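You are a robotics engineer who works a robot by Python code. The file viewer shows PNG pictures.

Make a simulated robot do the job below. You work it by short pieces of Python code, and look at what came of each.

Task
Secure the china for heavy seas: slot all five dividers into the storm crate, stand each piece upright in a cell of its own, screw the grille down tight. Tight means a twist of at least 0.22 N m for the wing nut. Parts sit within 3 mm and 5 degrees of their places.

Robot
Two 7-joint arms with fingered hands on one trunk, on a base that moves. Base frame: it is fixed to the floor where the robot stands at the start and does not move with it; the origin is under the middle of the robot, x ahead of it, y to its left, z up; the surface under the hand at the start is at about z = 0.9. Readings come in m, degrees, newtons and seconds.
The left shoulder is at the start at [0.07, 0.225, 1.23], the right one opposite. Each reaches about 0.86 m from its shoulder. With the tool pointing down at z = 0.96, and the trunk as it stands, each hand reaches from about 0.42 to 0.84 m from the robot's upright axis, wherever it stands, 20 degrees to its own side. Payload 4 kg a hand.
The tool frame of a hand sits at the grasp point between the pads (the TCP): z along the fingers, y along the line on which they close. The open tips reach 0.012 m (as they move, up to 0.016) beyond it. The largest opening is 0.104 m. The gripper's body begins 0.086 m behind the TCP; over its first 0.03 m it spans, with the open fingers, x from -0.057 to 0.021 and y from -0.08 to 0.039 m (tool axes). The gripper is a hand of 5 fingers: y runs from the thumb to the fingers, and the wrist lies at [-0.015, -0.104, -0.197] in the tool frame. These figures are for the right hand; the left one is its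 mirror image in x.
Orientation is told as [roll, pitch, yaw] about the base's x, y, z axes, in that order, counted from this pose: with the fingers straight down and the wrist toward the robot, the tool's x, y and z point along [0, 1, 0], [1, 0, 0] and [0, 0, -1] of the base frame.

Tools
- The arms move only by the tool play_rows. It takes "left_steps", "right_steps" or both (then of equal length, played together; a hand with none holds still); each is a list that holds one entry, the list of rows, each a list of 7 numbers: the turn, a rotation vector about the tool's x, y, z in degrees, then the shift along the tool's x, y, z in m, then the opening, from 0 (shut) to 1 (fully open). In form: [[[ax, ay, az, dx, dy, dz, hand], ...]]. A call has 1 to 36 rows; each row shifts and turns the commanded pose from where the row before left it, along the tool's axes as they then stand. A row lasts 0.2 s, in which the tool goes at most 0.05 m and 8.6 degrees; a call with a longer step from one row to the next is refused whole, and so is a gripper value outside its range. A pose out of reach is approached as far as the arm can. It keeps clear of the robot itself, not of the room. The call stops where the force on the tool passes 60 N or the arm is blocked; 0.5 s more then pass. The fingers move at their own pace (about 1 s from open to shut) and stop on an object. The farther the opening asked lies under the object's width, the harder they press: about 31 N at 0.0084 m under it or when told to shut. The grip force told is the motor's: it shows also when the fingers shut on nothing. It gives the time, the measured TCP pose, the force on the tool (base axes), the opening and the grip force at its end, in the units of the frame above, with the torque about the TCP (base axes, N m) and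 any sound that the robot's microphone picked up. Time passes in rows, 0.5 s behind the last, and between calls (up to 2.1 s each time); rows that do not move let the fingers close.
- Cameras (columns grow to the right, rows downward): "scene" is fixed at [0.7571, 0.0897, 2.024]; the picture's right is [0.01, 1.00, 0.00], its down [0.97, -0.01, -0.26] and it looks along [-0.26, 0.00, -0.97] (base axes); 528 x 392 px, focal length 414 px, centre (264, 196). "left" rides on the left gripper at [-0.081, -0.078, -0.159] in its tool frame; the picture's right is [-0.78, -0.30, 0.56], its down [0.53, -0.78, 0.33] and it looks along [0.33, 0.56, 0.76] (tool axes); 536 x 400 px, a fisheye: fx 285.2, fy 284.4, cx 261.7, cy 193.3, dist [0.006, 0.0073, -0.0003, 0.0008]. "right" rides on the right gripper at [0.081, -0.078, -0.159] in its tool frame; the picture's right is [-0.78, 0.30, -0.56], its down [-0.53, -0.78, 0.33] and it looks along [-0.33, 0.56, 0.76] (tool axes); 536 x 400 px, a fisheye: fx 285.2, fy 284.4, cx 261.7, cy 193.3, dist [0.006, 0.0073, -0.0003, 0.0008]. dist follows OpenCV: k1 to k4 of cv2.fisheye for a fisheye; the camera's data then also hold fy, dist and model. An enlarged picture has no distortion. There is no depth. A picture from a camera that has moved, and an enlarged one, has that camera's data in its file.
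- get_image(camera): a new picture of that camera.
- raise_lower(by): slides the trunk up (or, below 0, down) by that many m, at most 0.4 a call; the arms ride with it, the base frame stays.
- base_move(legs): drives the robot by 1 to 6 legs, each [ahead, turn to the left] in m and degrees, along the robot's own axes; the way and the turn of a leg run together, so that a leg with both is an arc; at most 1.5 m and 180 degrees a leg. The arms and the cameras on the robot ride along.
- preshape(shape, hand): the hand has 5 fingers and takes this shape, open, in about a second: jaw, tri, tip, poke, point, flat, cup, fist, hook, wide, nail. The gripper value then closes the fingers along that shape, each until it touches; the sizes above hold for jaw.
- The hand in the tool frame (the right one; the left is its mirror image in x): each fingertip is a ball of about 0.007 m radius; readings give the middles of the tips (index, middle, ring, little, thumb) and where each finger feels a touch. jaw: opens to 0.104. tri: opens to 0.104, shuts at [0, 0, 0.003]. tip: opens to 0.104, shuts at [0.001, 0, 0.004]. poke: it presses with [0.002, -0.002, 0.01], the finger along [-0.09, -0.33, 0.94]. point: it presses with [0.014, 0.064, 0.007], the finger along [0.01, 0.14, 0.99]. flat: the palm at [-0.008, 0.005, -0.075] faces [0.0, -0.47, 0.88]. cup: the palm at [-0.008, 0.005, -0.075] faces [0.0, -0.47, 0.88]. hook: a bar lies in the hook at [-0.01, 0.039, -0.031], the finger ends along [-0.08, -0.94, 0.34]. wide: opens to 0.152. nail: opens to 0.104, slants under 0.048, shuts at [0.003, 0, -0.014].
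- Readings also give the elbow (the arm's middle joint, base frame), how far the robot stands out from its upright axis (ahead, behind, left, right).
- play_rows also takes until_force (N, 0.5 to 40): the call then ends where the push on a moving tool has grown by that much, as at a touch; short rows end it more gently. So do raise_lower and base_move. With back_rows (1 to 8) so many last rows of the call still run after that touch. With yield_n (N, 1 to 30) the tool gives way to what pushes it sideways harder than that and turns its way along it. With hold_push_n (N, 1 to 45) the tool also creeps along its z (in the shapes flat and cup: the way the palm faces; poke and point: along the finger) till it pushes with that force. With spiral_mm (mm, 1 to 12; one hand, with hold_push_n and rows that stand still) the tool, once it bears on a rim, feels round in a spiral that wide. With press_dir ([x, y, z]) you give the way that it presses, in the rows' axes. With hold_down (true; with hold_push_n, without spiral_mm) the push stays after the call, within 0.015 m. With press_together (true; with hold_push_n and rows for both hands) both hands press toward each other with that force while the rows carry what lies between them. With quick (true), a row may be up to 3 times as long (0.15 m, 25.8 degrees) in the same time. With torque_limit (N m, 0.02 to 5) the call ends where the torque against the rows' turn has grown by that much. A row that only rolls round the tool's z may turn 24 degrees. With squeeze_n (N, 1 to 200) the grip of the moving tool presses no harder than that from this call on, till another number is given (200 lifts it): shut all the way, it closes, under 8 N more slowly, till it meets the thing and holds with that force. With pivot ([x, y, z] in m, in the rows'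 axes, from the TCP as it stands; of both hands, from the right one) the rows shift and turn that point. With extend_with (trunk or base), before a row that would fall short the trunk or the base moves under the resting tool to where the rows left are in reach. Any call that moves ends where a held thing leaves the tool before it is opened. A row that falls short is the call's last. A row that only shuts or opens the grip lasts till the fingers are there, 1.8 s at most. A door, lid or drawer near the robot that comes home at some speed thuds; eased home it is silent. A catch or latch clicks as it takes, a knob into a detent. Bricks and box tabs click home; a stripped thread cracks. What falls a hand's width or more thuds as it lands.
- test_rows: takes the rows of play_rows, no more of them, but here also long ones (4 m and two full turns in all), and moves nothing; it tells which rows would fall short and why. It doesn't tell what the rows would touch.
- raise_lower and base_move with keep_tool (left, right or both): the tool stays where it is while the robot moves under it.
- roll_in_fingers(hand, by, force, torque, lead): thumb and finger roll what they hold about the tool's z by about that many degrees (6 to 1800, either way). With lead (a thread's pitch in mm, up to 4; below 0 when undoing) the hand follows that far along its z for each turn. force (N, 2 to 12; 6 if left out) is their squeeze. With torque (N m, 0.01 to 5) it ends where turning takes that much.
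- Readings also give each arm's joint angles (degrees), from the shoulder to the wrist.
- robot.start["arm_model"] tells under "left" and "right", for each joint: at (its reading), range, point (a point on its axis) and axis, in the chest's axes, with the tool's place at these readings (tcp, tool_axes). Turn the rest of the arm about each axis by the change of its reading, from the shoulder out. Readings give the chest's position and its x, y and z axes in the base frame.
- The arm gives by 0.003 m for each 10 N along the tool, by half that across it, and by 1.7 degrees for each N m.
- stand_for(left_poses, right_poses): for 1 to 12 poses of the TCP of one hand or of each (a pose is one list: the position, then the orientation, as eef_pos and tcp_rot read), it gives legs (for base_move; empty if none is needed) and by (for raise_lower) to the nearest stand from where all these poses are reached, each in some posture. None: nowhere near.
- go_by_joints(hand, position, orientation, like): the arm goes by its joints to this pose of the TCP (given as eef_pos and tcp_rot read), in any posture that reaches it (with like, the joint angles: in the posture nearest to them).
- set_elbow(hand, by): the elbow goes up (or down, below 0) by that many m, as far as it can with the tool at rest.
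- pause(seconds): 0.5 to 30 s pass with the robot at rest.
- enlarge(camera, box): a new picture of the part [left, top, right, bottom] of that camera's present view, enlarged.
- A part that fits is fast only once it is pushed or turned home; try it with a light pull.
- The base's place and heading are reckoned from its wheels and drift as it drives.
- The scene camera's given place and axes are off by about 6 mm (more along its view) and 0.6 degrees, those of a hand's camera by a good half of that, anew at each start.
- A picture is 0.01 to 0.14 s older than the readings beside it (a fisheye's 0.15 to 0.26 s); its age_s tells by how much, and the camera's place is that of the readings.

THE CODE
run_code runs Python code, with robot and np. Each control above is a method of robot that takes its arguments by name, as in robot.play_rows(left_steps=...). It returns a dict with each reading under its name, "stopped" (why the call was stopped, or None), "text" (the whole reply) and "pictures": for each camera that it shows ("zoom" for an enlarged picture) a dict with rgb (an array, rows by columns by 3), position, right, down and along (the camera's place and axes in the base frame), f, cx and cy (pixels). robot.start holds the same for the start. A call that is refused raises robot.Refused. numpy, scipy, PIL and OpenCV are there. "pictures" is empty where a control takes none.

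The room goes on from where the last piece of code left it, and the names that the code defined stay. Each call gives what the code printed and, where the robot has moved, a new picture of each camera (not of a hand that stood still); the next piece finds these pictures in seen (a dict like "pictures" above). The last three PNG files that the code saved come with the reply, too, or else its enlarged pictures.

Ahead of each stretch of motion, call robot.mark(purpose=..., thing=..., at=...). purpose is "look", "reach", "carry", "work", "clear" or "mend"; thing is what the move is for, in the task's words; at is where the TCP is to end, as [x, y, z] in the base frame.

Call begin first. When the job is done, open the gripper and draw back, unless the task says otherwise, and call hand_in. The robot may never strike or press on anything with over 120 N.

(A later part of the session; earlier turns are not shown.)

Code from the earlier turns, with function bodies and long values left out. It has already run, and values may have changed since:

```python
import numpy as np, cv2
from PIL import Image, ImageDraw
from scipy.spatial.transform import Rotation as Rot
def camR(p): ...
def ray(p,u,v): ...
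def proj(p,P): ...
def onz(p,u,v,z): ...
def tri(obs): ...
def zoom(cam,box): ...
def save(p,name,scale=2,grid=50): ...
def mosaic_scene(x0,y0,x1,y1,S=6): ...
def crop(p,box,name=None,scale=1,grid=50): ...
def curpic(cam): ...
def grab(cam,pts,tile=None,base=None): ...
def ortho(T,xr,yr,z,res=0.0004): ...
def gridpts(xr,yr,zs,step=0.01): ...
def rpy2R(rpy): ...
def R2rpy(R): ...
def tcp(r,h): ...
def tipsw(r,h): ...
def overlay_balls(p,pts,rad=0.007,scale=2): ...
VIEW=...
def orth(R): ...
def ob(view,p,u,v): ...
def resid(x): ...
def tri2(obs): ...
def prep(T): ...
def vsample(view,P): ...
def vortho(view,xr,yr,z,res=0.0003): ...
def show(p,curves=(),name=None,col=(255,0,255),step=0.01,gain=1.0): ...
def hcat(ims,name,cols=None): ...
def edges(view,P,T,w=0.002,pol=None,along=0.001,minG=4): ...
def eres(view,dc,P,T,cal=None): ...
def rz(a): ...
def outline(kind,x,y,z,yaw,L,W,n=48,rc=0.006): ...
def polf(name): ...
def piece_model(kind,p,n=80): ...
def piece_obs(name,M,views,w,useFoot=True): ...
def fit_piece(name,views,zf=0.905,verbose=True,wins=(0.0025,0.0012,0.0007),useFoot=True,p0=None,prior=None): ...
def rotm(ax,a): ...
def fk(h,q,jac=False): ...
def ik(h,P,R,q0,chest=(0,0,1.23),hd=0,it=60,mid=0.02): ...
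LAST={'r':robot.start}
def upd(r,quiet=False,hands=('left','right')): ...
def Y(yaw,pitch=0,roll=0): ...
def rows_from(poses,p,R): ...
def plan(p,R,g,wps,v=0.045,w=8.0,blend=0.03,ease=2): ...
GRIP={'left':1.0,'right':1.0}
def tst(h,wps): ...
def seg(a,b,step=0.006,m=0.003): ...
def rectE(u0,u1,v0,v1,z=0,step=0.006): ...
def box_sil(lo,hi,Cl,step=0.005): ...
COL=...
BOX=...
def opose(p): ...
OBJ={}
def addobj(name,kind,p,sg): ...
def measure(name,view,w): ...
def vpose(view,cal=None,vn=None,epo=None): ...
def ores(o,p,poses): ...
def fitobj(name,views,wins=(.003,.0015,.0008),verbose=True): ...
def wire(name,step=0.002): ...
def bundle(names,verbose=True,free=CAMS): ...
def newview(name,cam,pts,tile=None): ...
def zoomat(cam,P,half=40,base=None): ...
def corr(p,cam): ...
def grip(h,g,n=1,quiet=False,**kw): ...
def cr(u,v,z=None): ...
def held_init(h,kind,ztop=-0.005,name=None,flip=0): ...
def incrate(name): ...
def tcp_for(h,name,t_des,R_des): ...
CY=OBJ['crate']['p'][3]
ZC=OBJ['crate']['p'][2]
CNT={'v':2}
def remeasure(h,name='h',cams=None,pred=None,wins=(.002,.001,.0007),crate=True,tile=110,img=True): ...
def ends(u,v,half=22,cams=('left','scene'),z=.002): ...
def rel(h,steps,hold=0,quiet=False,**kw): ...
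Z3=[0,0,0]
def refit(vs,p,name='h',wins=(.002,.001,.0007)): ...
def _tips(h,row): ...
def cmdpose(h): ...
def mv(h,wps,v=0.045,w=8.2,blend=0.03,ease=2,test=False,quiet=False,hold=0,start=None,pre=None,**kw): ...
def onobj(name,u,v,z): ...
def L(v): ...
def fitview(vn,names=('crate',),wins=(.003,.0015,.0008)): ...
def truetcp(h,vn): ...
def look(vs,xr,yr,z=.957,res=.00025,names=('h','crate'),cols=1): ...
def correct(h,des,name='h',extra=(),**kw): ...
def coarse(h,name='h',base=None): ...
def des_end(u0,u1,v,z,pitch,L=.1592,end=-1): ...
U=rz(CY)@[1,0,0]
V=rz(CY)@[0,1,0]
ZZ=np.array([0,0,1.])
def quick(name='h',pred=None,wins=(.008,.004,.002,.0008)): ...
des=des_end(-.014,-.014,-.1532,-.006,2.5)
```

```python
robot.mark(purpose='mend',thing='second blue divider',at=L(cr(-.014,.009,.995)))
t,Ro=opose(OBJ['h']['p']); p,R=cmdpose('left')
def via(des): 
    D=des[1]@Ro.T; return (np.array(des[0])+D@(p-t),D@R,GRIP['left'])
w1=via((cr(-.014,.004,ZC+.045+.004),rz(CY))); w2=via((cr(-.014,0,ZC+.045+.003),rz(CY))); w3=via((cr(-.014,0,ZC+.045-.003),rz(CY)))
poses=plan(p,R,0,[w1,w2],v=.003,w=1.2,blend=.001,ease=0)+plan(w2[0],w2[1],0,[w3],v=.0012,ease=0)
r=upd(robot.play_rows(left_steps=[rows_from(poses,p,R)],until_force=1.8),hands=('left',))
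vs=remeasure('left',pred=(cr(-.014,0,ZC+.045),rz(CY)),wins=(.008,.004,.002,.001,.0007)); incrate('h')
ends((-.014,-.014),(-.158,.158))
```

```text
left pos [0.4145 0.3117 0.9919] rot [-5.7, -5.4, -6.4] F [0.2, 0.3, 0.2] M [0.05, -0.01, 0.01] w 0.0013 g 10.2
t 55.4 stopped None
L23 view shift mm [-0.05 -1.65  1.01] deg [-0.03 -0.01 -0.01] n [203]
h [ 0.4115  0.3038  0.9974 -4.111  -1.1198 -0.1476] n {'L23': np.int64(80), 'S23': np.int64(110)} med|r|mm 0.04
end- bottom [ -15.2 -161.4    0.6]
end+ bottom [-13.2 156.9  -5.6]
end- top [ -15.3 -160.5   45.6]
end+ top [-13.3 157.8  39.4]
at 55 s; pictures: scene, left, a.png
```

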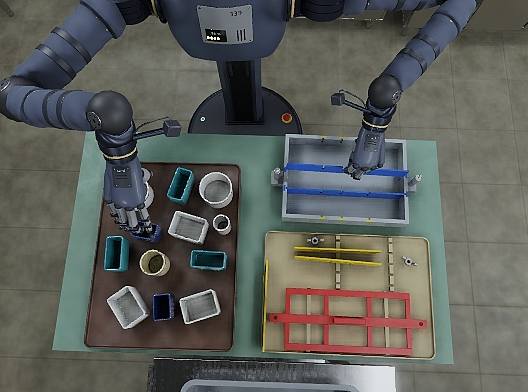

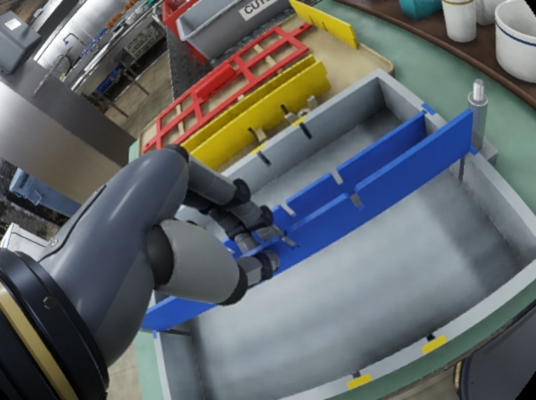

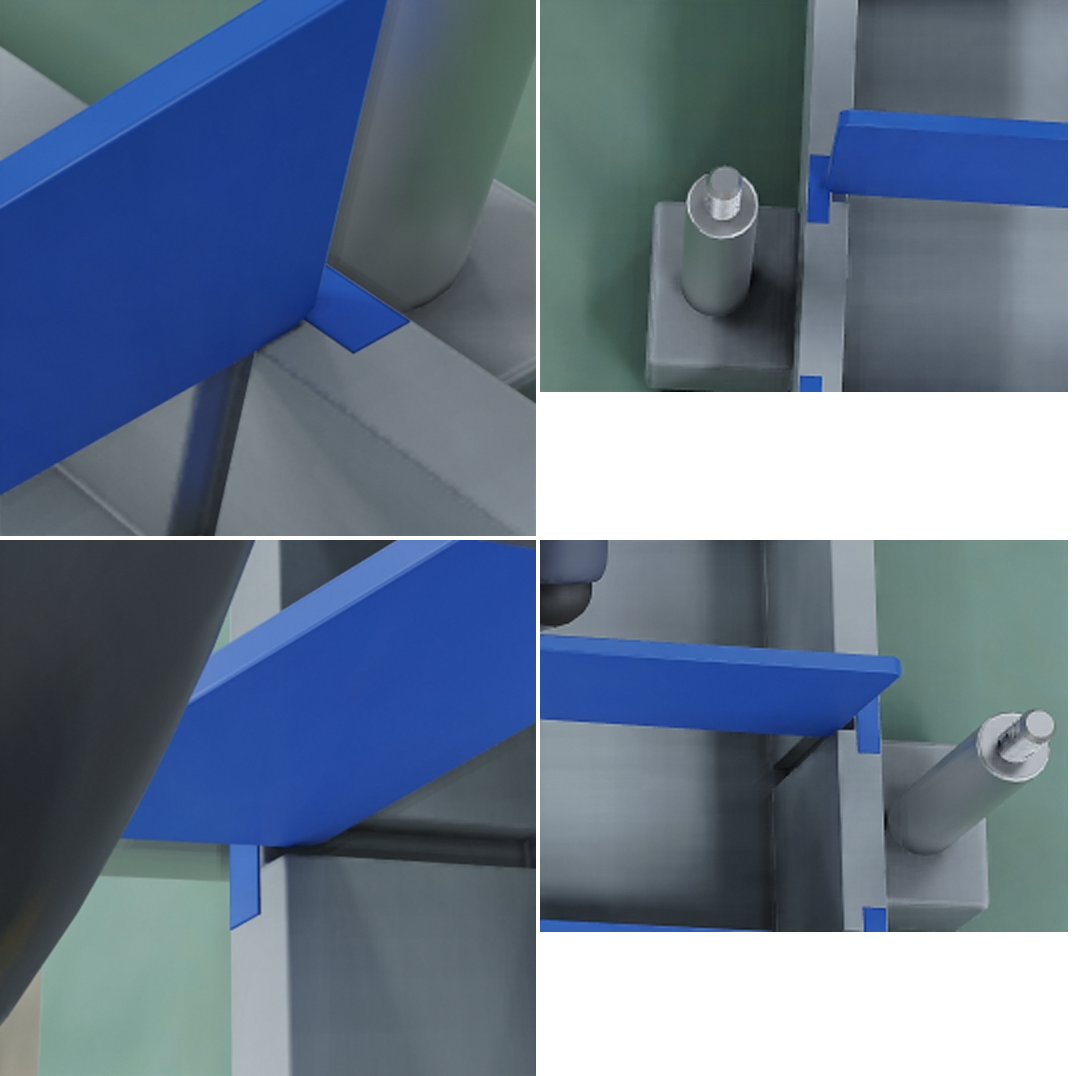

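```python
r=rel('left',[(.0012*V,Z3),(.0010*V+.0003*U,Z3)]+[(.0002*U-.0007*ZZ,Z3)]*3+[(-.001*ZZ,Z3)]*2,hold=1,until_force=3)
vs=remeasure('left',pred=(cr(-.014,0,ZC+.038),rz(CY)@Rot.from_euler('x',-1.5,degrees=True).as_matrix()),wins=(.005,.003,.0015,.0007)); incrate('h')
ends((-.014,-.014),(-.158,.158))
```

```text
left pos [0.416  0.3144 0.9895] rot [-5.7, -5.4, -6.4] F [-0.5, -0.4, -0.2] M [0.0, 0.01, 0.04] w 0.0013 g 10.0
t 57.2 stopped None
L24 view shift mm [-1.79 -0.08  0.1 ] deg [0.02 0.   0.  ] n [198]
h [ 0.413   0.3059  0.9941 -3.7479 -0.6613  0.8447] n {'L24': np.int64(78), 'S24': np.int64(113)} med|r|mm 0.04
end- bottom [ -13.7 -158.9   -4. ]
end+ bottom [-13.7 159.5  -7.6]
end- top [ -13.  -158.4   41. ]
end+ top [-13.  160.   37.4]
at 57 s; pictures: scene, a.png
```

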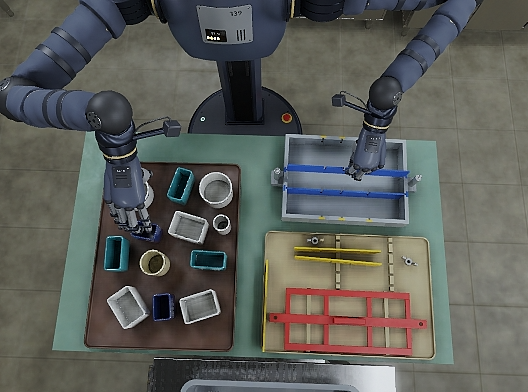

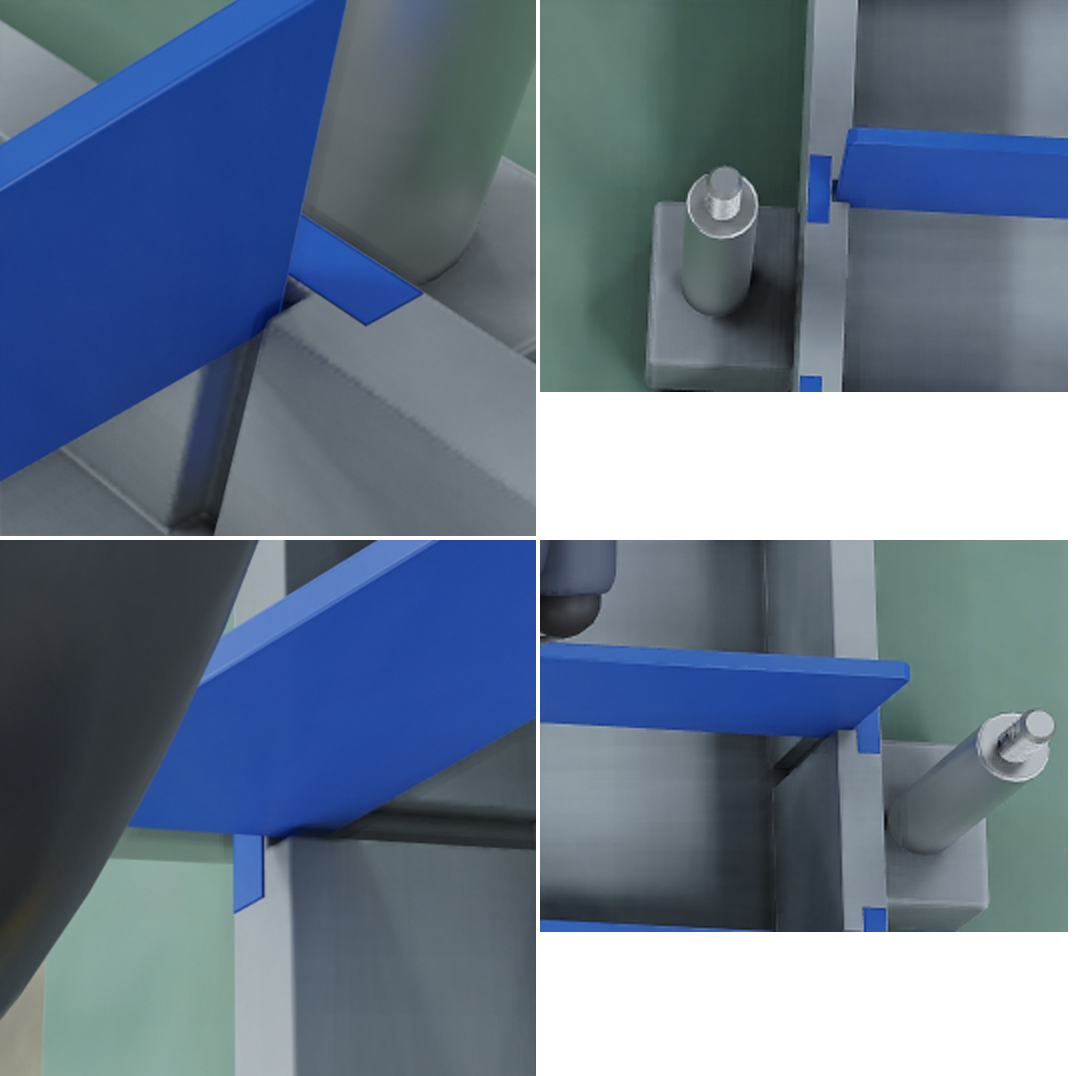

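```python
robot.mark(purpose='work',thing='second blue divider',at=[0.415,0.314,0.948])
r=rel('left',[(-.0004*U-.0003*V-.005*ZZ,list(U*.3))]*2+[(-.005*ZZ,Z3)]*5+[(-.0025*ZZ,Z3)]*4,hold=2,until_force=5)
vs=remeasure('left',pred=(cr(-.014,0,ZC-.0016),rz(CY)),wins=(.002,.001,.0007)); incrate('h')
ends((-.014,-.014),(-.158,.158))
```

```text
left pos [0.4143 0.3134 0.9502] rot [-5.2, -5.3, -6.2] F [1.2, 0.1, 1.2] M [0.07, 0.01, 0.05] w 0.0015 g 10.2
t 60.0 stopped stopped in row 11 (left hand): the force on the tool changed by as much as was asked; the commanded pose now lies on the row's line, as far along as the tool got
L25 view shift mm [-1.68 -0.99 -0.33] deg [-0.11 -0.03  0.  ] n [151]
h [ 0.412   0.3054  0.9546 -3.8293 -0.0439  0.1905] n {'L25': np.int64(94), 'S25': np.int64(97)} med|r|mm 0.04
end- bottom [ -14.3 -159.   -45.2]
end+ bottom [-13.9 159.4 -45.4]
end- top [ -14.2 -158.9   -0.2]
end+ top [-13.7 159.5  -0.4]
at 60 s; pictures: scene, left, a.png
```

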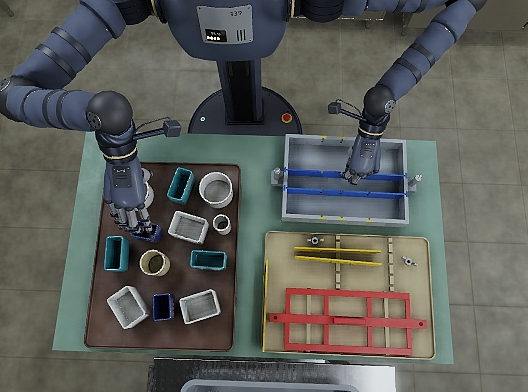

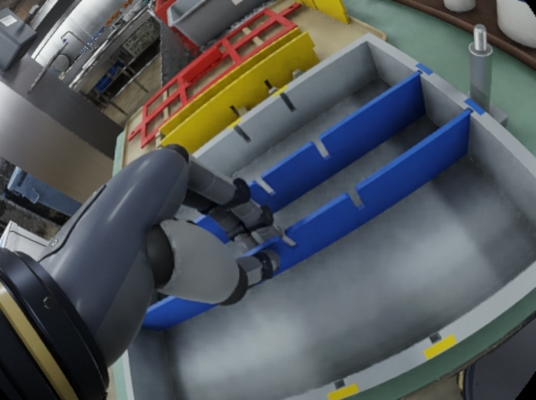

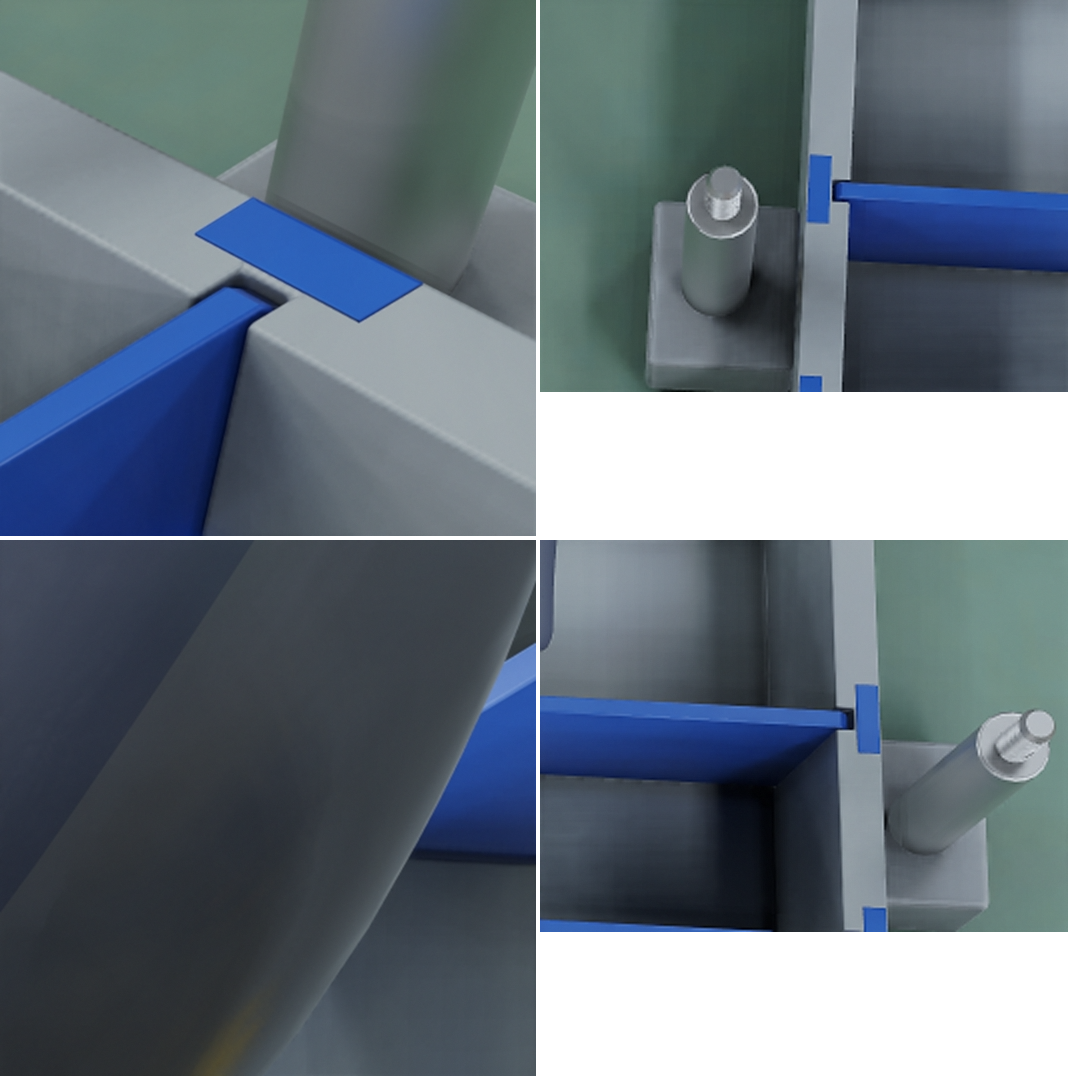

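```python
OBJ['B1']=dict(OBJ['h']); OBJ['B1']['obs']={}
BOX['yellow']=[((-.002,-.1112,-.0225),(.002,.1112,0)),((-.002,-.107,-.045),(.002,.107,-.0225))]
p,R=cmdpose('left')
robot.mark(purpose='clear',thing='second blue divider',at=L(p+[0,0,.035]))
r=mv('left',[(p+[0,0,.035],R,.11)],v=.025,ease=1,pre=.11,start=(p,R))
g=onobj('y2t',.0015,.007,.9452); by=OBJ['y2t']['p'][3]
robot.mark(purpose='reach',thing='far yellow divider in the rack',at=L(g))
r=mv('left',[(np.r_[g[0]-.01,g[1],.99],Y(by),.11),(g+[0,0,.02],Y(by),.11)],blend=.02,hold=1)
def checkgrasp(h,names,target):
    CNT['v']+=1; vn=h[0].upper()+str(CNT['v'])
    newview(vn,h,np.vstack([wire(n,.01) for n in tuple(names)+(target,)]),tile=130); fitview(vn,tuple(names)+(target,))
    p,R=truetcp(h,vn); W=p+np.array(LAST['r'][h+'_fingertips'])@R.T; t,Ro=opose(OBJ[target]['p'])
    print('true tcp',p,R2rpy(R)); print('tips in part frame',((W[[0,1,4]]-t)@Ro*1000).round(1).tolist()); return vn
vn=checkgrasp('left',('grille0','y1t'),'y2t')
Image.fromarray(np.array(zoomat('left',np.array(r['left_eef_pos']),60)['rgb']).astype(np.uint8)).save('a.png')
```

```text
left pos [0.414  0.313  0.9857] rot [-5.2, -5.3, -6.3] F [0.7, 0.2, 0.2] M [0.0, 0.0, -0.01] w 0.0127 g 0.0
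t 61.9 stopped None
  err mm [ 0.5 -0.1  0.1] chest [0.0009, -0.0014, 1.2291] meanF None
left pos [0.6492 0.279  0.9637] rot [0.1, 0.0, -5.9] F [0.7, -0.2, 0.5] M [0.03, -0.01, -0.03] w 0.0127 g 0.1
t 64.2 stopped None
  err mm [ 0.8 -0.2 -1.5] chest [0.0009, -0.0016, 1.2293] meanF None
L26 view shift mm [-0.86 -0.04 -0.46] deg [-0.06  0.18  0.05] n [239, 80, 53]
true tcp [0.6478 0.2789 0.9629] [ 0.017   0.176  -5.8483]
tips in part frame [[14.0, -1.7, 8.8], [14.0, 15.3, 8.6], [-13.1, 5.9, 10.0]]
at 64 s; pictures: scene, left, a.png
```

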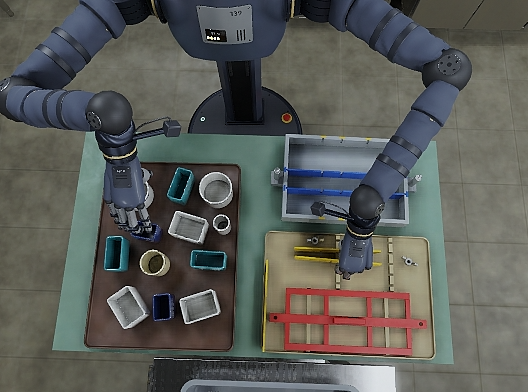

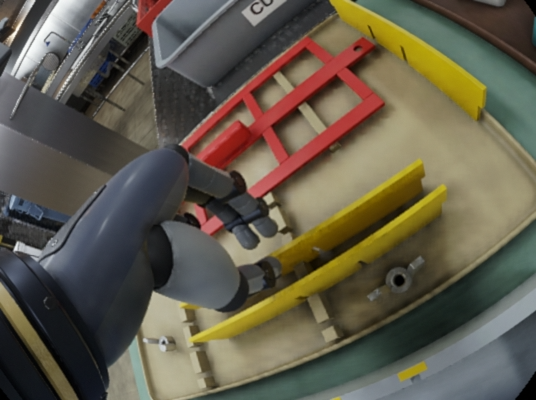

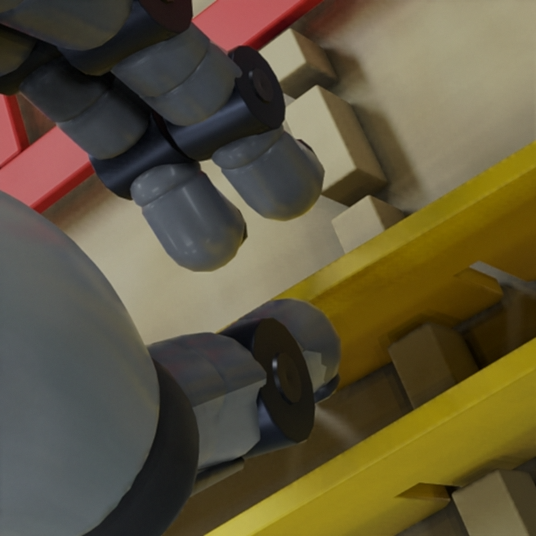

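```python
r=rel('left',[(-.005*ZZ,Z3)]*3+[(-.002*ZZ,Z3)],until_force=3)
assert r['stopped'] is None
r=grip('left',0,squeeze_n=12); print(r['left_fingertips'],r['left_touch'])
p,R=cmdpose('left')
Qh=rz(CY-90)@rpy2R([0,-4,0]); tg=cr(.007,-.062,1.002)
robot.mark(purpose='carry',thing='far yellow divider in the rack',at=L(cr(.007,-.062,.95)))
r=mv('left',[(np.r_[p[:2],1.015],R,0),(cr(.06,-.055,1.015),Qh,0),(cr(.010,-.062,1.012),Qh,0),(tg,Qh,0)],v=.03,w=7,blend=.018,start=(p,R),hold=2)
print(r['left_fingertips'],r['left_touch'])
addobj('h','yellow',[0]*6,[.01,.01,.01,10,10,15])
vs=remeasure('left',pred=(cr(0,-.062,1.006),rz(CY-90)),wins=(.008,.004,.002,.001,.0007)); incrate('h')
look(vs,(.28,.57),(.19,.29),z=.98,res=.0003,cols=2)
```

```text
left pos [0.6479 0.2807 0.948 ] rot [0.1, 0.0, -5.9] F [-0.5, -0.5, 0.8] M [-0.01, 0.0, -0.01] w 0.0127 g 0.0
t 65.3 stopped None
left pos [0.648  0.2808 0.948 ] rot [0.1, 0.0, -5.9] F [0.2, -0.2, -0.3] M [0.02, -0.03, 0.03] w 0.0029 g 12.2
t 66.4 stopped None
[[-0.0081, 0.0069, 0.0029], [0.009, 0.0057, 0.0041], [0.0254, -0.0068, -0.057], [0.0356, -0.0086, -0.0632], [-0.0006, -0.008, 0.0019]] [[-0.0084, 0.0019, 0.003], [0.0087, 0.0007, 0.0047], None, None, [-0.0007, -0.0029, 0.0027]]
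left pos [0.4282 0.2422 1.0016] rot [-0.1, -3.9, -93.5] F [0.1, -0.7, -0.2] M [0.01, -0.02, 0.01] w 0.0011 g 12.3
t 70.9 stopped None
  err mm [-0.7  0.3 -0.4] chest [0.0001, 0.0007, 1.2315] meanF [-0.17, 0.16, -0.46]
[[-0.009, 0.0064, 0.0028], [0.0074, 0.0051, 0.0042], [0.0249, -0.0039, -0.0664], [0.0367, -0.0059, -0.0709], [0.0, -0.0071, 0.0022]] [[-0.009, 0.001, 0.0031], [0.008, 0.0, 0.0037], None, None, [0.0001, -0.0023, 0.0033]]
L27 view shift mm [0.07 0.38 0.67] deg [ 0.01 -0.01 -0.01] n [123]
h [  0.423    0.2409   1.0037 -90.9778  -2.405    0.4533] n {'L27': np.int64(67), 'S27': np.int64(53)} med|r|mm 0.14
end- bottom [-111.7  -68.5    8.5]
end+ bottom [110.3 -57.7  -0.8]
end- top [-109.8  -68.7   53.5]
end+ top [112.2 -58.   44.2]
at 71 s; pictures: scene, left, a.png
```

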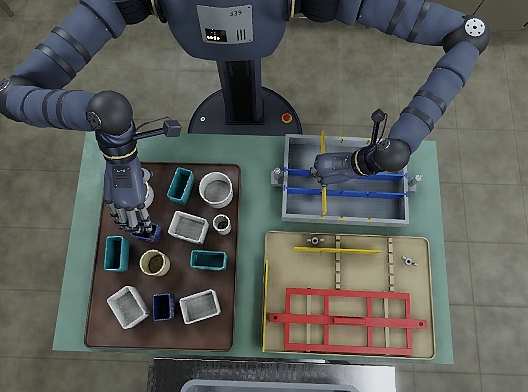

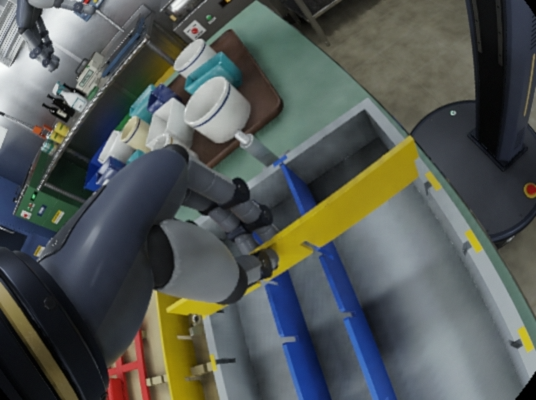

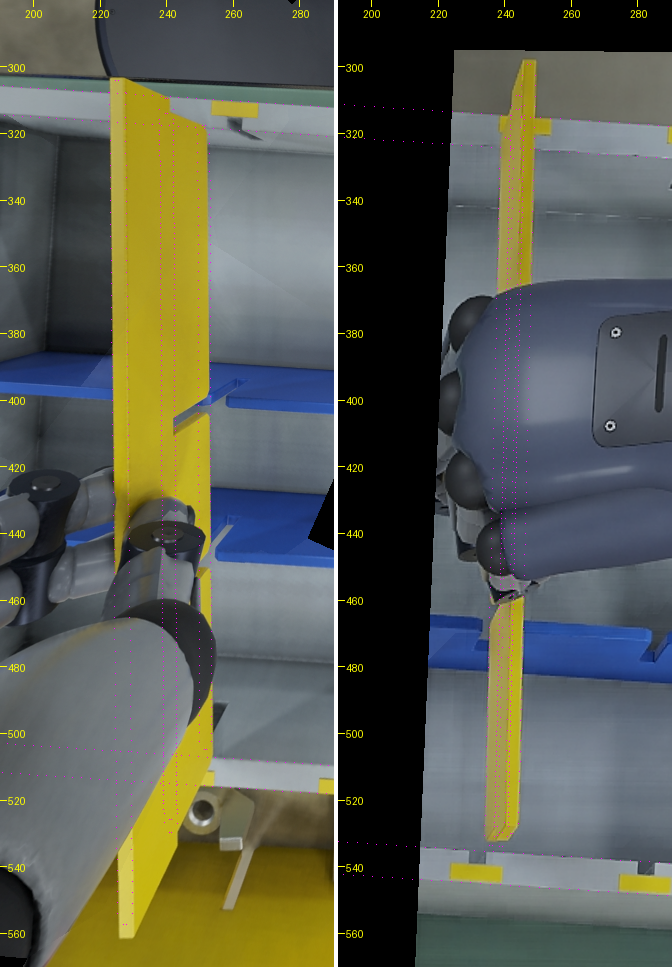

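```python
def multifit(vs,p,name='h',dyaw=(0,),dpit=(-2,0,2),dz=(-.002,.002),dlean=(0,)):
    best=None; o=OBJ[name]
    for a in dyaw:
      for b in dpit:
        for c in dz:
          for e in dlean:
            o['p']=np.array(p,float)+[0,0,c,a,b,e]; o['p0']=o['p'].copy(); o['obs']={}
            fitobj(name,vs,wins=(.005,.0025,.0012,.0007),verbose=False); rr=ores(o,o['p'],{v:vpose(v) for v in vs}); n=(abs(rr)<.00025).sum()
            if best is None or n>best[0]: best=(n,o['p'].copy())
    o['p']=best[1]; o['p0']=best[1].copy(); fitobj(name,vs,wins=(.0007,)); incrate(name)
multifit(vs,[.4235,.2409,1.005,-91,0,0.5],dlean=(-2,2))
def lookT(vs,xr,yr,z=.98,res=.00022,names=('h','crate')):
    hcat([show(vortho(v,xr,yr,z,res),[wire(n,.002) for n in names],step=.02,gain=1.1).rotate(90,expand=True) for v in vs],'a.png',1)
lookT(vs,(.28,.58),(.205,.275))
```

```text
h [  0.423    0.2409   1.0037 -90.9927  -2.3501   0.5641] n {'L27': np.int64(58), 'S27': np.int64(53)} med|r|mm 0.10
end- bottom [-111.7  -68.4    8.4]
end+ bottom [110.3 -57.7  -0.7]
end- top [-109.8  -68.7   53.4]
end+ top [112.2 -58.   44.2]
at 71 s; pictures: a.png
```

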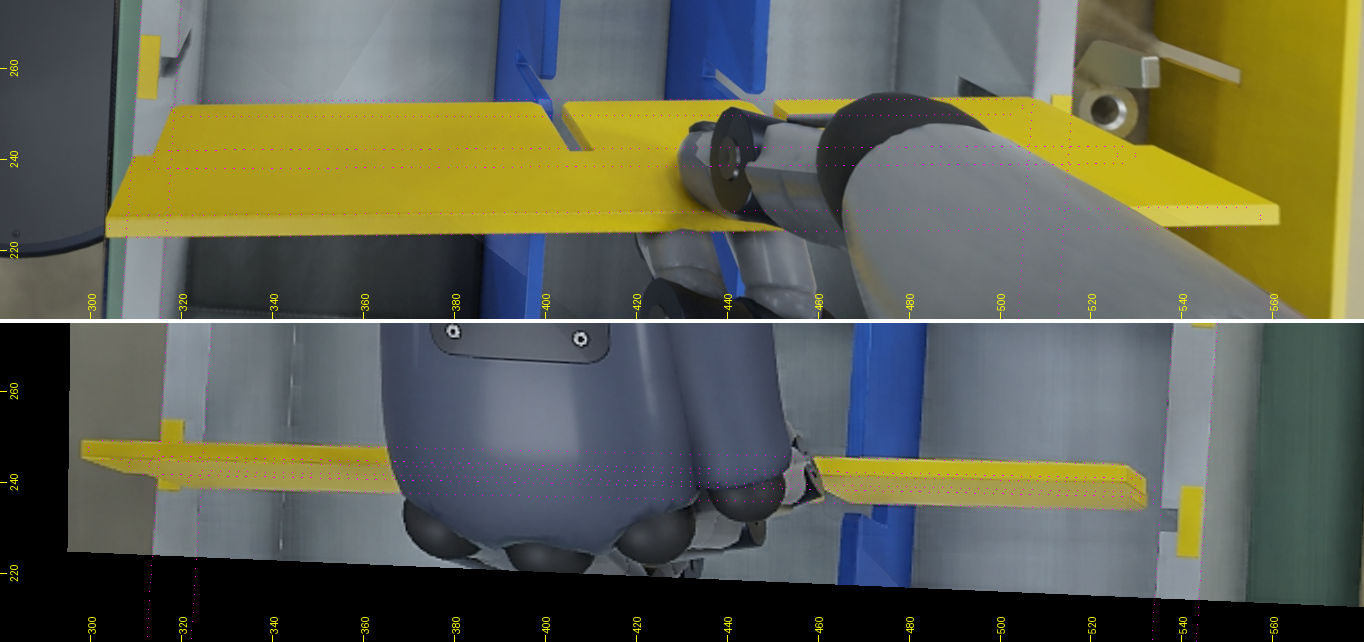

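```python
NW=.0026
BOX['yellow']=[((-.002,-.1112,-.0225),(.002,.1112,0)),((-.002,-.107,-.045),(.002,-.014-NW,-.0225)),((-.002,-.014+NW,-.045),(.002,.038-NW,-.0225)),((-.002,.038+NW,-.045),(.002,.107,-.0225))]
def inside_any(kind,Pl,Cl):
    """does the ray from Cl through Pl hit one of the boxes"""
    hit=np.zeros(len(Pl),bool); d=Pl-Cl; d=np.where(abs(d)<1e-9,1e-9,d)
    for lo,hi in BOX[kind]:
        a=(np.array(lo)-Cl)/d; b=(np.array(hi)-Cl)/d; hit|=np.minimum(a,b).max(1)<np.maximum(a,b).min(1)
    return hit
_measure_old=measure
def measure(name,view,w):
    o=OBJ[name]
    if o['kind']=='crate': return _measure_old(name,view,w)
    t,R=opose(o['p']); C,Rv=vpose(view); Cl=R.T@(C-t)
    S=[box_sil(lo,hi,Cl,step=.004) for lo,hi in BOX[o['kind']]]; Pl=np.vstack([s[0] for s in S]);Tl=np.vstack([s[1] for s in S])
    nl=np.cross(Tl,Pl-Cl); nl/=np.linalg.norm(nl,axis=1)[:,None]
    k=~inside_any(o['kind'],Pl-.0003*nl,Cl)&~inside_any(o['kind'],Pl-.0012*nl,Cl); Pl=Pl[k];Tl=Tl[k]
    lin,nrm,th=COL[o['kind']]; P=Pl@R.T+t;T=Tl@R.T
    dc,ok,G=edges(view,P,T,w=w,pol=lin,minG=10)
    d=dc@Rv.T; E=C+d*np.linalg.norm(P-C,axis=1)[:,None]; n=np.cross(T,d); n/=np.linalg.norm(n,axis=1)[:,None]
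    a=vsample(view,E+.0009*n); b=vsample(view,E-.0009*n)
    ok&=(nrm(a)>th)&((nrm(b)<th*0.9)|((o['kind']=='yellow')&(lin(b)<0.72*lin(a))))
    o['obs'][view]=(Pl[ok],Tl[ok],dc[ok]); return ok.sum()
for n in ('y1t','y2t','y3t'): OBJ[n]['obs']={v:ob_ for v,ob_ in OBJ[n]['obs'].items() if v in ('S','L0','R0','L1')}
OBJ['y1t']['p'][3]+=180; OBJ['y1t']['p0'][3]+=180; OBJ['y1t']['p'][4:]*=-1; OBJ['y1t']['obs']={}
fitobj('y1t',['S','L0','R0','L1'],wins=(.001,.0007))
multifit(vs,[.4235,.2409,1.005,-91,-1,0.5],dlean=(0,))
lookT(vs,(.28,.58),(.205,.275))
```

```text
y1t [  0.6187   0.2728   0.9499 176.9454  -0.0344  -0.1651] n {'S': np.int64(139), 'L0': np.int64(138), 'R0': np.int64(50), 'L1': np.int64(102)} med|r|mm 0.06
h [  0.4232   0.2409   1.0032 -90.8974  -2.8506  -0.3299] n {'L27': np.int64(95), 'S27': np.int64(47)} med|r|mm 0.09
end- bottom [-111.8  -69.2    8.9]
end+ bottom [110.1 -58.2  -2.2]
end- top [-109.5  -68.8   53.8]
end+ top [112.3 -57.8  42.7]
at 71 s; pictures: a.png
```

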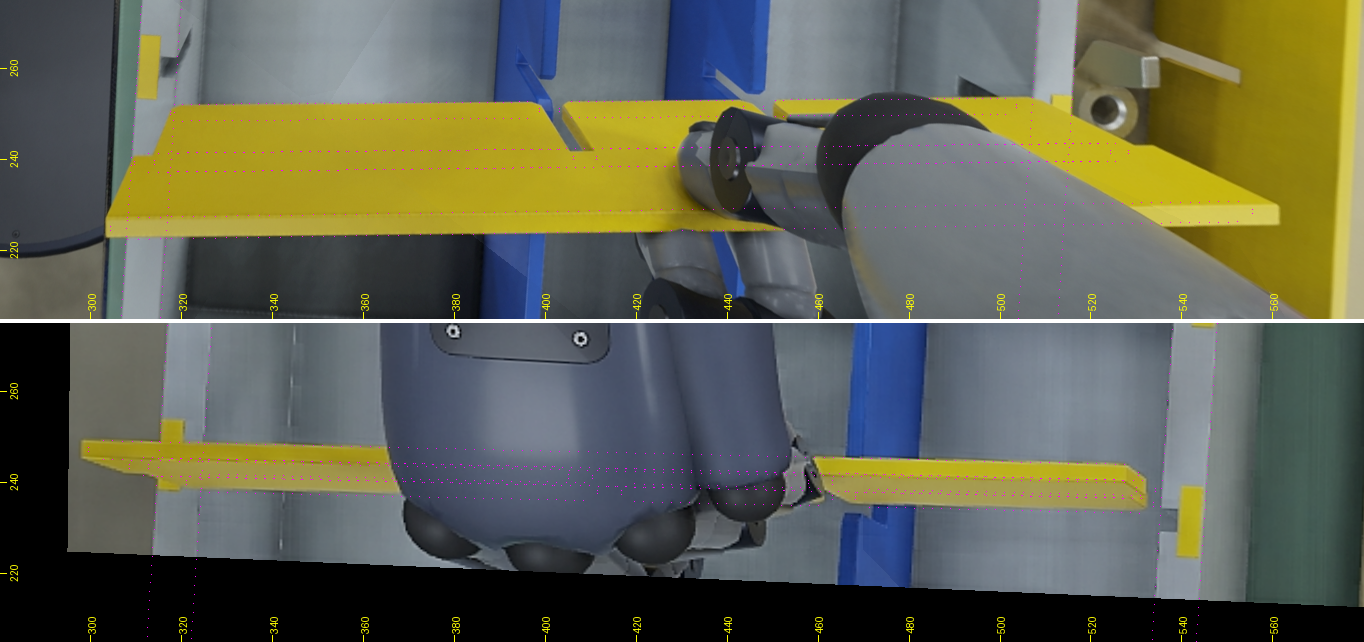

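```python
def tv(obs,z):
    A=np.zeros((3,3)); b=np.zeros(3); Ls=[]
    for v,x,y in obs:
        C,_=vpose(v); d=np.array([x,y,z])-C; d/=np.linalg.norm(d); M=np.eye(3)-np.outer(d,d); A+=M; b+=M@C; Ls.append((C,M))
    X=np.linalg.solve(A,b); return X,[round(float(np.linalg.norm(M@(X-C)))*1000,2) for C,M in Ls]
A_,e1_=tv([(vs[0],.5613,.228),(vs[1],.5278,.2415)],.98); B_,e2_=tv([(vs[0],.3038,.2255),(vs[1],.298,.247)],.98)
print(A_,e1_,B_,e2_,np.linalg.norm(A_-B_))
d=A_-B_; p0=np.r_[(A_+B_)/2,np.degrees(np.arctan2(d[1],d[0]))-90,np.degrees(np.arcsin(d[2]/np.linalg.norm(d))),0]
print(p0); refit(vs,p0,wins=(.0012,.0007)); lookT(vs,(.28,.58),(.205,.275))
```

```text
[0.5334 0.2398 1.0018] [1.73, 1.73] [0.311  0.2427 1.008 ] [0.55, 0.55] 0.22252156329076186
[  0.4222   0.2412   1.0049 -90.7585  -1.5959   0.    ]
h [  0.4231   0.2409   1.0033 -90.9058  -2.8156  -0.2427] n {'L27': np.int64(96), 'S27': np.int64(53)} med|r|mm 0.12
end- bottom [-111.8  -69.1    8.9]
end+ bottom [110.  -58.1  -2. ]
end- top [-109.6  -68.8   53.8]
end+ top [112.2 -57.8  42.9]
at 71 s; pictures: a.png
```

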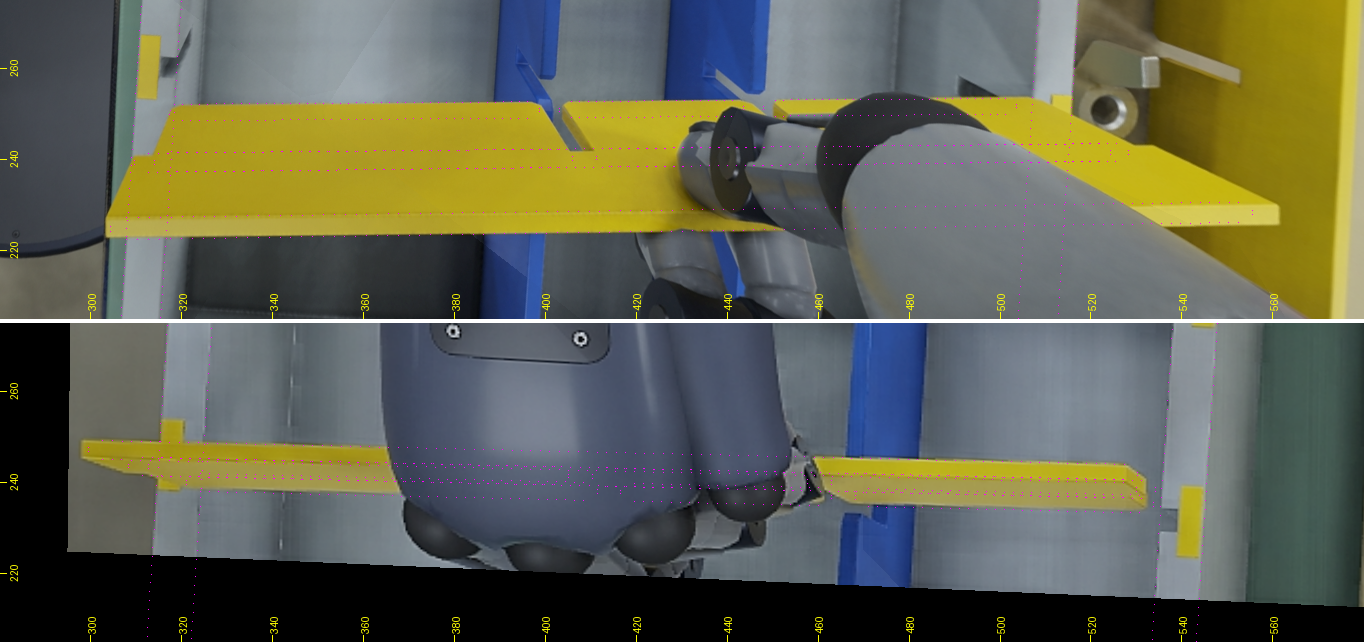

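```python
multifit([vs[0]],[.4222,.2412,1.0049,-91.5,-1.5,0],dyaw=(-1,0,1),dpit=(0,),dz=(0,)); pl=OBJ['h']['p'].copy()
OBJ['h']['sg']=np.array([.01,.01,.0002,10,.1,3]); refit([vs[1]],pl,wins=(.004,.002,.0008)); OBJ['h']['sg']=np.array([.01,.01,.01,10,10,15])
print(VIEW[vs[0]]['T'][0]['age_s'],VIEW[vs[1]]['T'][0]['age_s'])
```

```text
h [  0.4214   0.2411   1.0038 -89.6752  -0.4467  -0.146 ] n {'L27': np.int64(112)} med|r|mm 0.03
end- bottom [-111.7  -71.3    4.8]
end+ bottom [110.2 -55.5   3.1]
end- top [-111.3  -71.1   49.8]
end+ top [110.5 -55.4  48.1]
h [  0.4209   0.2409   1.0038 -91.255   -0.4674   0.7681] n {'S27': np.int64(71)} med|r|mm 0.04
end- bottom [-112.3  -67.8    4.8]
end+ bottom [109.9 -58.1   3. ]
end- top [-111.9  -68.4   49.8]
end+ top [110.2 -58.7  48. ]
0.174 0.086
at 71 s; pictures: none, as the robot has not moved
```

```python
def both(h,pred=None,name='h',wins=(.006,.003,.0015,.0007),cams=None):
    """fit the held plate: hand view alone, then see whether the scene view agrees"""
    o=OBJ[name]; o['sg']=np.array([.01,.01,.01,10,10,15])
    vs=remeasure(h,name,pred=pred,wins=wins,cams=cams); pj=o['p'].copy()
    o['obs']={}; o['p0']=pj.copy(); fitobj(name,[vs[0]],wins=(.003,.0015,.0007)); pl=o['p'].copy()
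    o['sg']=np.array([.01,.01,.0002,10,.1,3]); o['obs']={}; o['p0']=pl.copy(); fitobj(name,[vs[-1]],wins=(.004,.002,.0007)); ps=o['p'].copy()
    o['sg']=np.array([.01,.01,.01,10,10,15]); print('yaw hand view %.2f scene %.2f'%(pl[3],ps[3]))
    o['p']=pj if abs(pl[3]-ps[3])<.2 else ps; o['obs']={}; incrate(name); return vs
r=upd(robot.pause(seconds=1.5),hands=('left',)); print(r['left_fingertips'])
vs=both('left'); lookT(vs,(.28,.58),(.205,.275))
```

```text
left pos [0.4285 0.2422 1.0018] rot [-0.1, -3.9, -93.5] F [0.4, 0.0, 0.0] M [-0.01, 0.01, -0.02] w 0.0013 g 11.9
t 72.4 stopped None
[[-0.009, 0.0064, 0.0028], [0.0074, 0.0051, 0.0042], [0.0249, -0.0039, -0.0664], [0.0367, -0.0059, -0.0709], [0.0, -0.0071, 0.0022]]
L28 view shift mm [-0.91  0.4   0.6 ] deg [ 0.01 -0.   -0.03] n [122]
h [  0.4208   0.241    1.0036 -91.7228  -1.6835   1.1807] n {'L28': np.int64(110), 'S28': np.int64(68)} med|r|mm 0.04
h [  0.4208   0.2413   1.0039 -91.7738  -1.7947   1.056 ] n {'L28': np.int64(110)} med|r|mm 0.03
h [  0.421    0.241    1.0039 -91.7228  -1.7701   1.1948] n {'S28': np.int64(68)} med|r|mm 0.06
yaw hand view -91.77 scene -91.72
end- bottom [-113.5  -66.5    7. ]
end+ bottom [108.7 -58.5   0.4]
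end- top [-112.1  -67.3   51.9]
end+ top [110.1 -59.4  45.4]
at 72 s; pictures: scene, a.png
```

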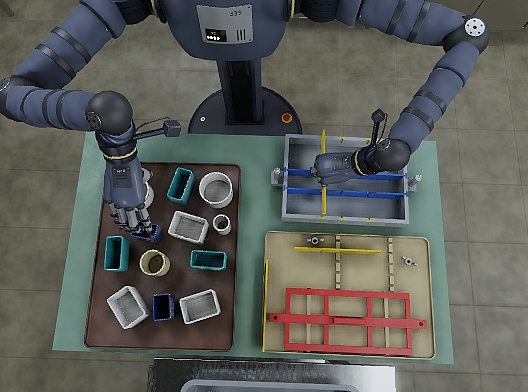

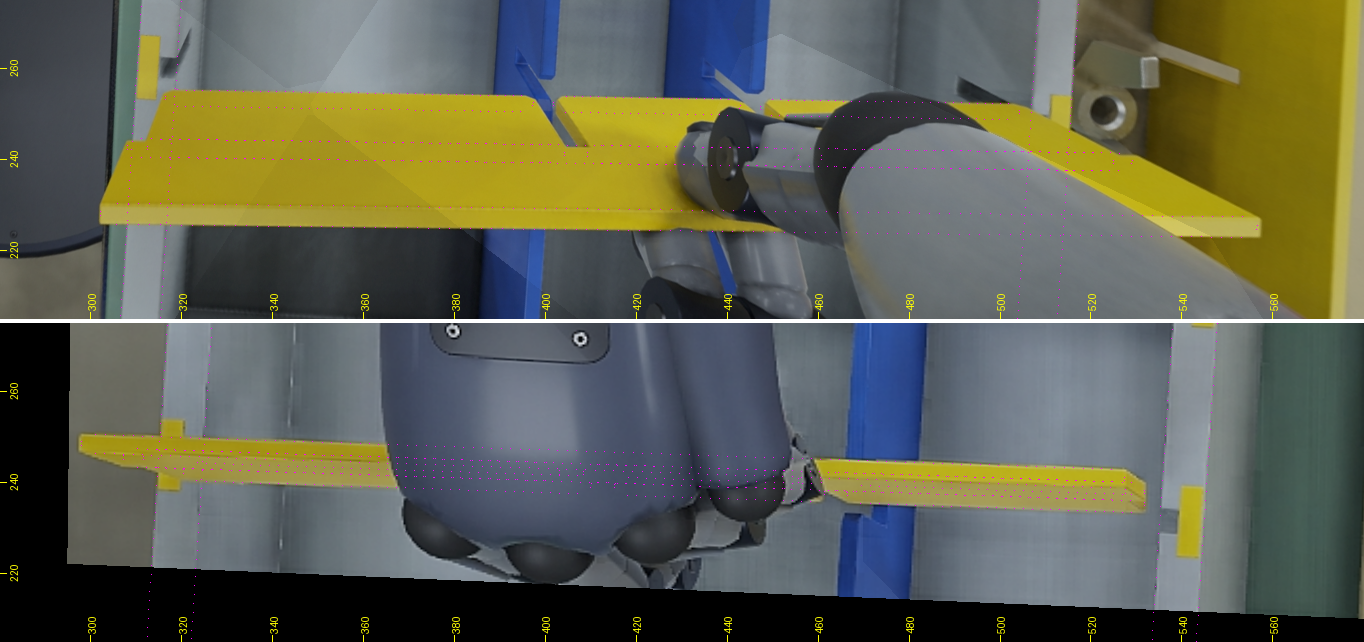

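```python
RY=rz(CY-90)
des=(cr(0,-.062,ZC+.045+.003),RY)
t,Ro=opose(OBJ['h']['p']); p,R=cmdpose('left'); w1=via(des); w2=(w1[0]-.021*ZZ,w1[1],0)
poses=plan(p,R,0,[w1],v=.003,w=1.2,ease=0)+plan(w1[0],w1[1],0,[w2],v=.004,ease=1)
rows=rows_from(poses,p,R); rows+=[[0]*7]*2
r=upd(robot.play_rows(left_steps=[rows],until_force=3),hands=('left',))
vs=both('left',pred=(des[0]-.021*ZZ,RY)); lookT(vs,(.28,.58),(.205,.275),z=.96)
```

```text
left pos [0.4304 0.2428 0.981 ] rot [1.9, -5.0, -95.9] F [0.1, 0.3, -0.7] M [-0.01, 0.0, -0.03] w 0.0 g 12.0
t 74.9 stopped None
L29 view shift mm [-1.32  0.03  1.15] deg [-0.01  0.04  0.01] n [123]
h [  0.4218   0.2437   0.9821 -94.0681   0.2744  -0.4382] n {'L29': np.int64(104), 'S29': np.int64(72)} med|r|mm 0.04
h [  0.4218   0.2436   0.982  -94.0384   0.3398  -0.3991] n {'L29': np.int64(104)} med|r|mm 0.03
h [  0.4218   0.2437   0.982  -94.0586   0.3071  -0.3921] n {'S29': np.int64(72)} med|r|mm 0.05
yaw hand view -94.04 scene -94.06
end- bottom [-111.1  -60.4  -18.3]
end+ bottom [111.3 -61.6 -17.2]
end- top [-111.3  -60.    26.7]
end+ top [111.1 -61.3  27.8]
at 75 s; pictures: scene, left, a.png
```

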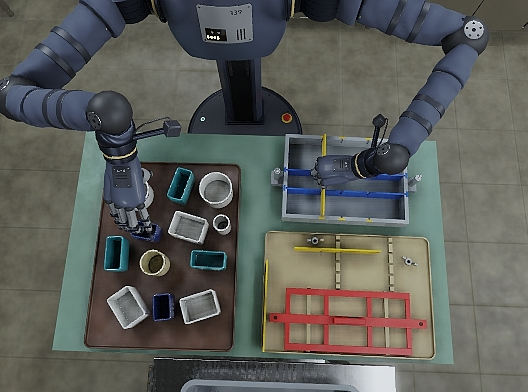

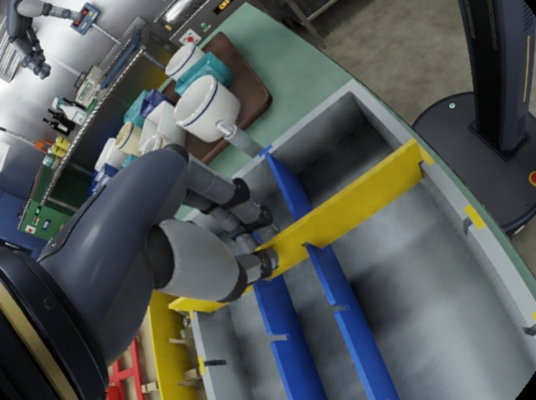

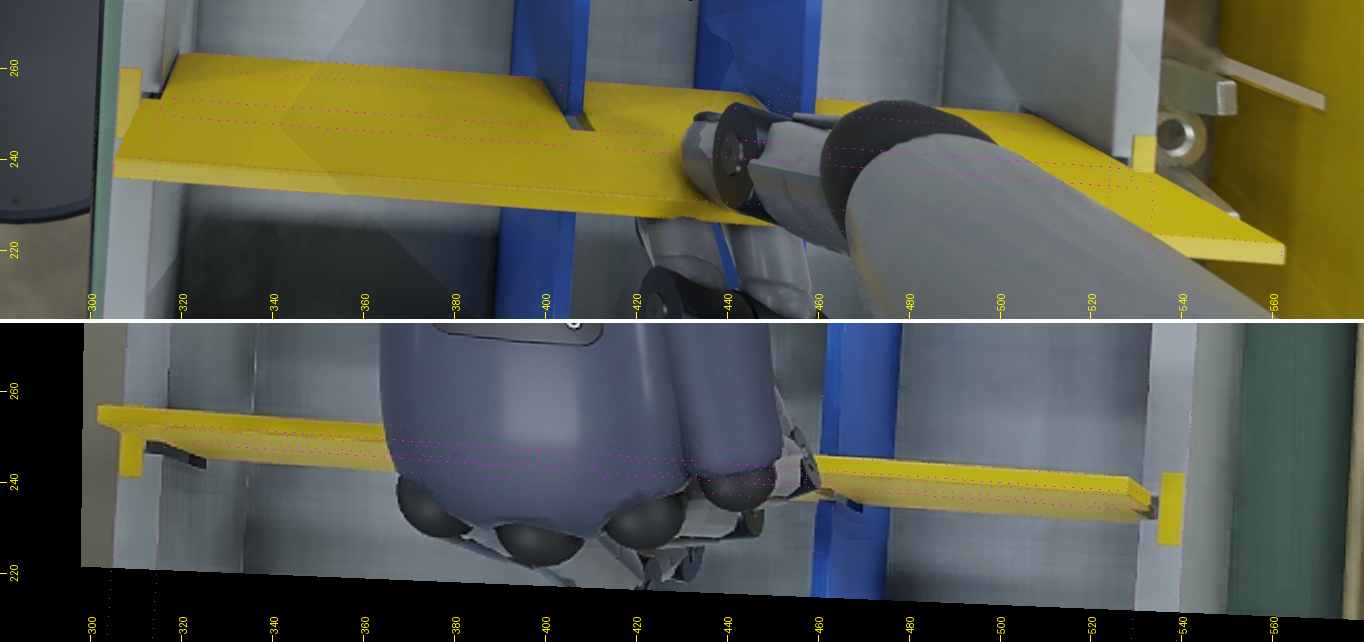

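```python
robot.mark(purpose='work',thing='far yellow divider in the rack',at=[0.430,0.2416,0.953])
r=rel('left',[(-.0012*V-.001*ZZ,[0,0,.3]),(-.002*ZZ,Z3),(-.002*ZZ,Z3),(-.002*ZZ,Z3)]+[(-.004*ZZ,Z3)]*4+[(-.0025*ZZ,Z3)]*3,hold=1,until_force=3.5)
dz=r['left_eef_pos'][2]-0.981
vs=both('left',pred=(cr(0,-.062,ZC+.0273+dz),RY),wins=(.003,.0015,.0007)); lookT(vs,(.28,.58),(.205,.275),z=.955)
```

```text
left pos [0.4316 0.2407 0.9707] rot [1.9, -5.0, -95.4] F [2.4, 0.1, 0.3] M [0.01, 0.03, 0.01] w 0.0 g 12.1
t 76.8 stopped stopped in row 7 (left hand): the force on the tool changed by as much as was asked; the commanded pose now lies on the row's line, as far along as the tool got
L30 view shift mm [-1.06 -0.78  0.21] deg [-0.01  0.02 -0.02] n [125]
h [  0.4229   0.2411   0.9727 -93.5975  -2.4423   0.6154] n {'L30': np.int64(107), 'S30': np.int64(62)} med|r|mm 0.04
h [  0.4227   0.2408   0.9724 -93.4928  -2.2584   0.7412] n {'L30': np.int64(107)} med|r|mm 0.02
h [  0.4228   0.2411   0.9724 -93.6217  -2.2506   0.5917] n {'S30': np.int64(62)} med|r|mm 0.06
yaw hand view -93.49 scene -93.62
end- bottom [-111.9  -63.   -22.4]
end+ bottom [110.3 -62.4 -31.9]
end- top [-110.   -63.5   22.5]
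end+ top [112.2 -62.9  13.1]
at 77 s; pictures: scene, left, a.png
```

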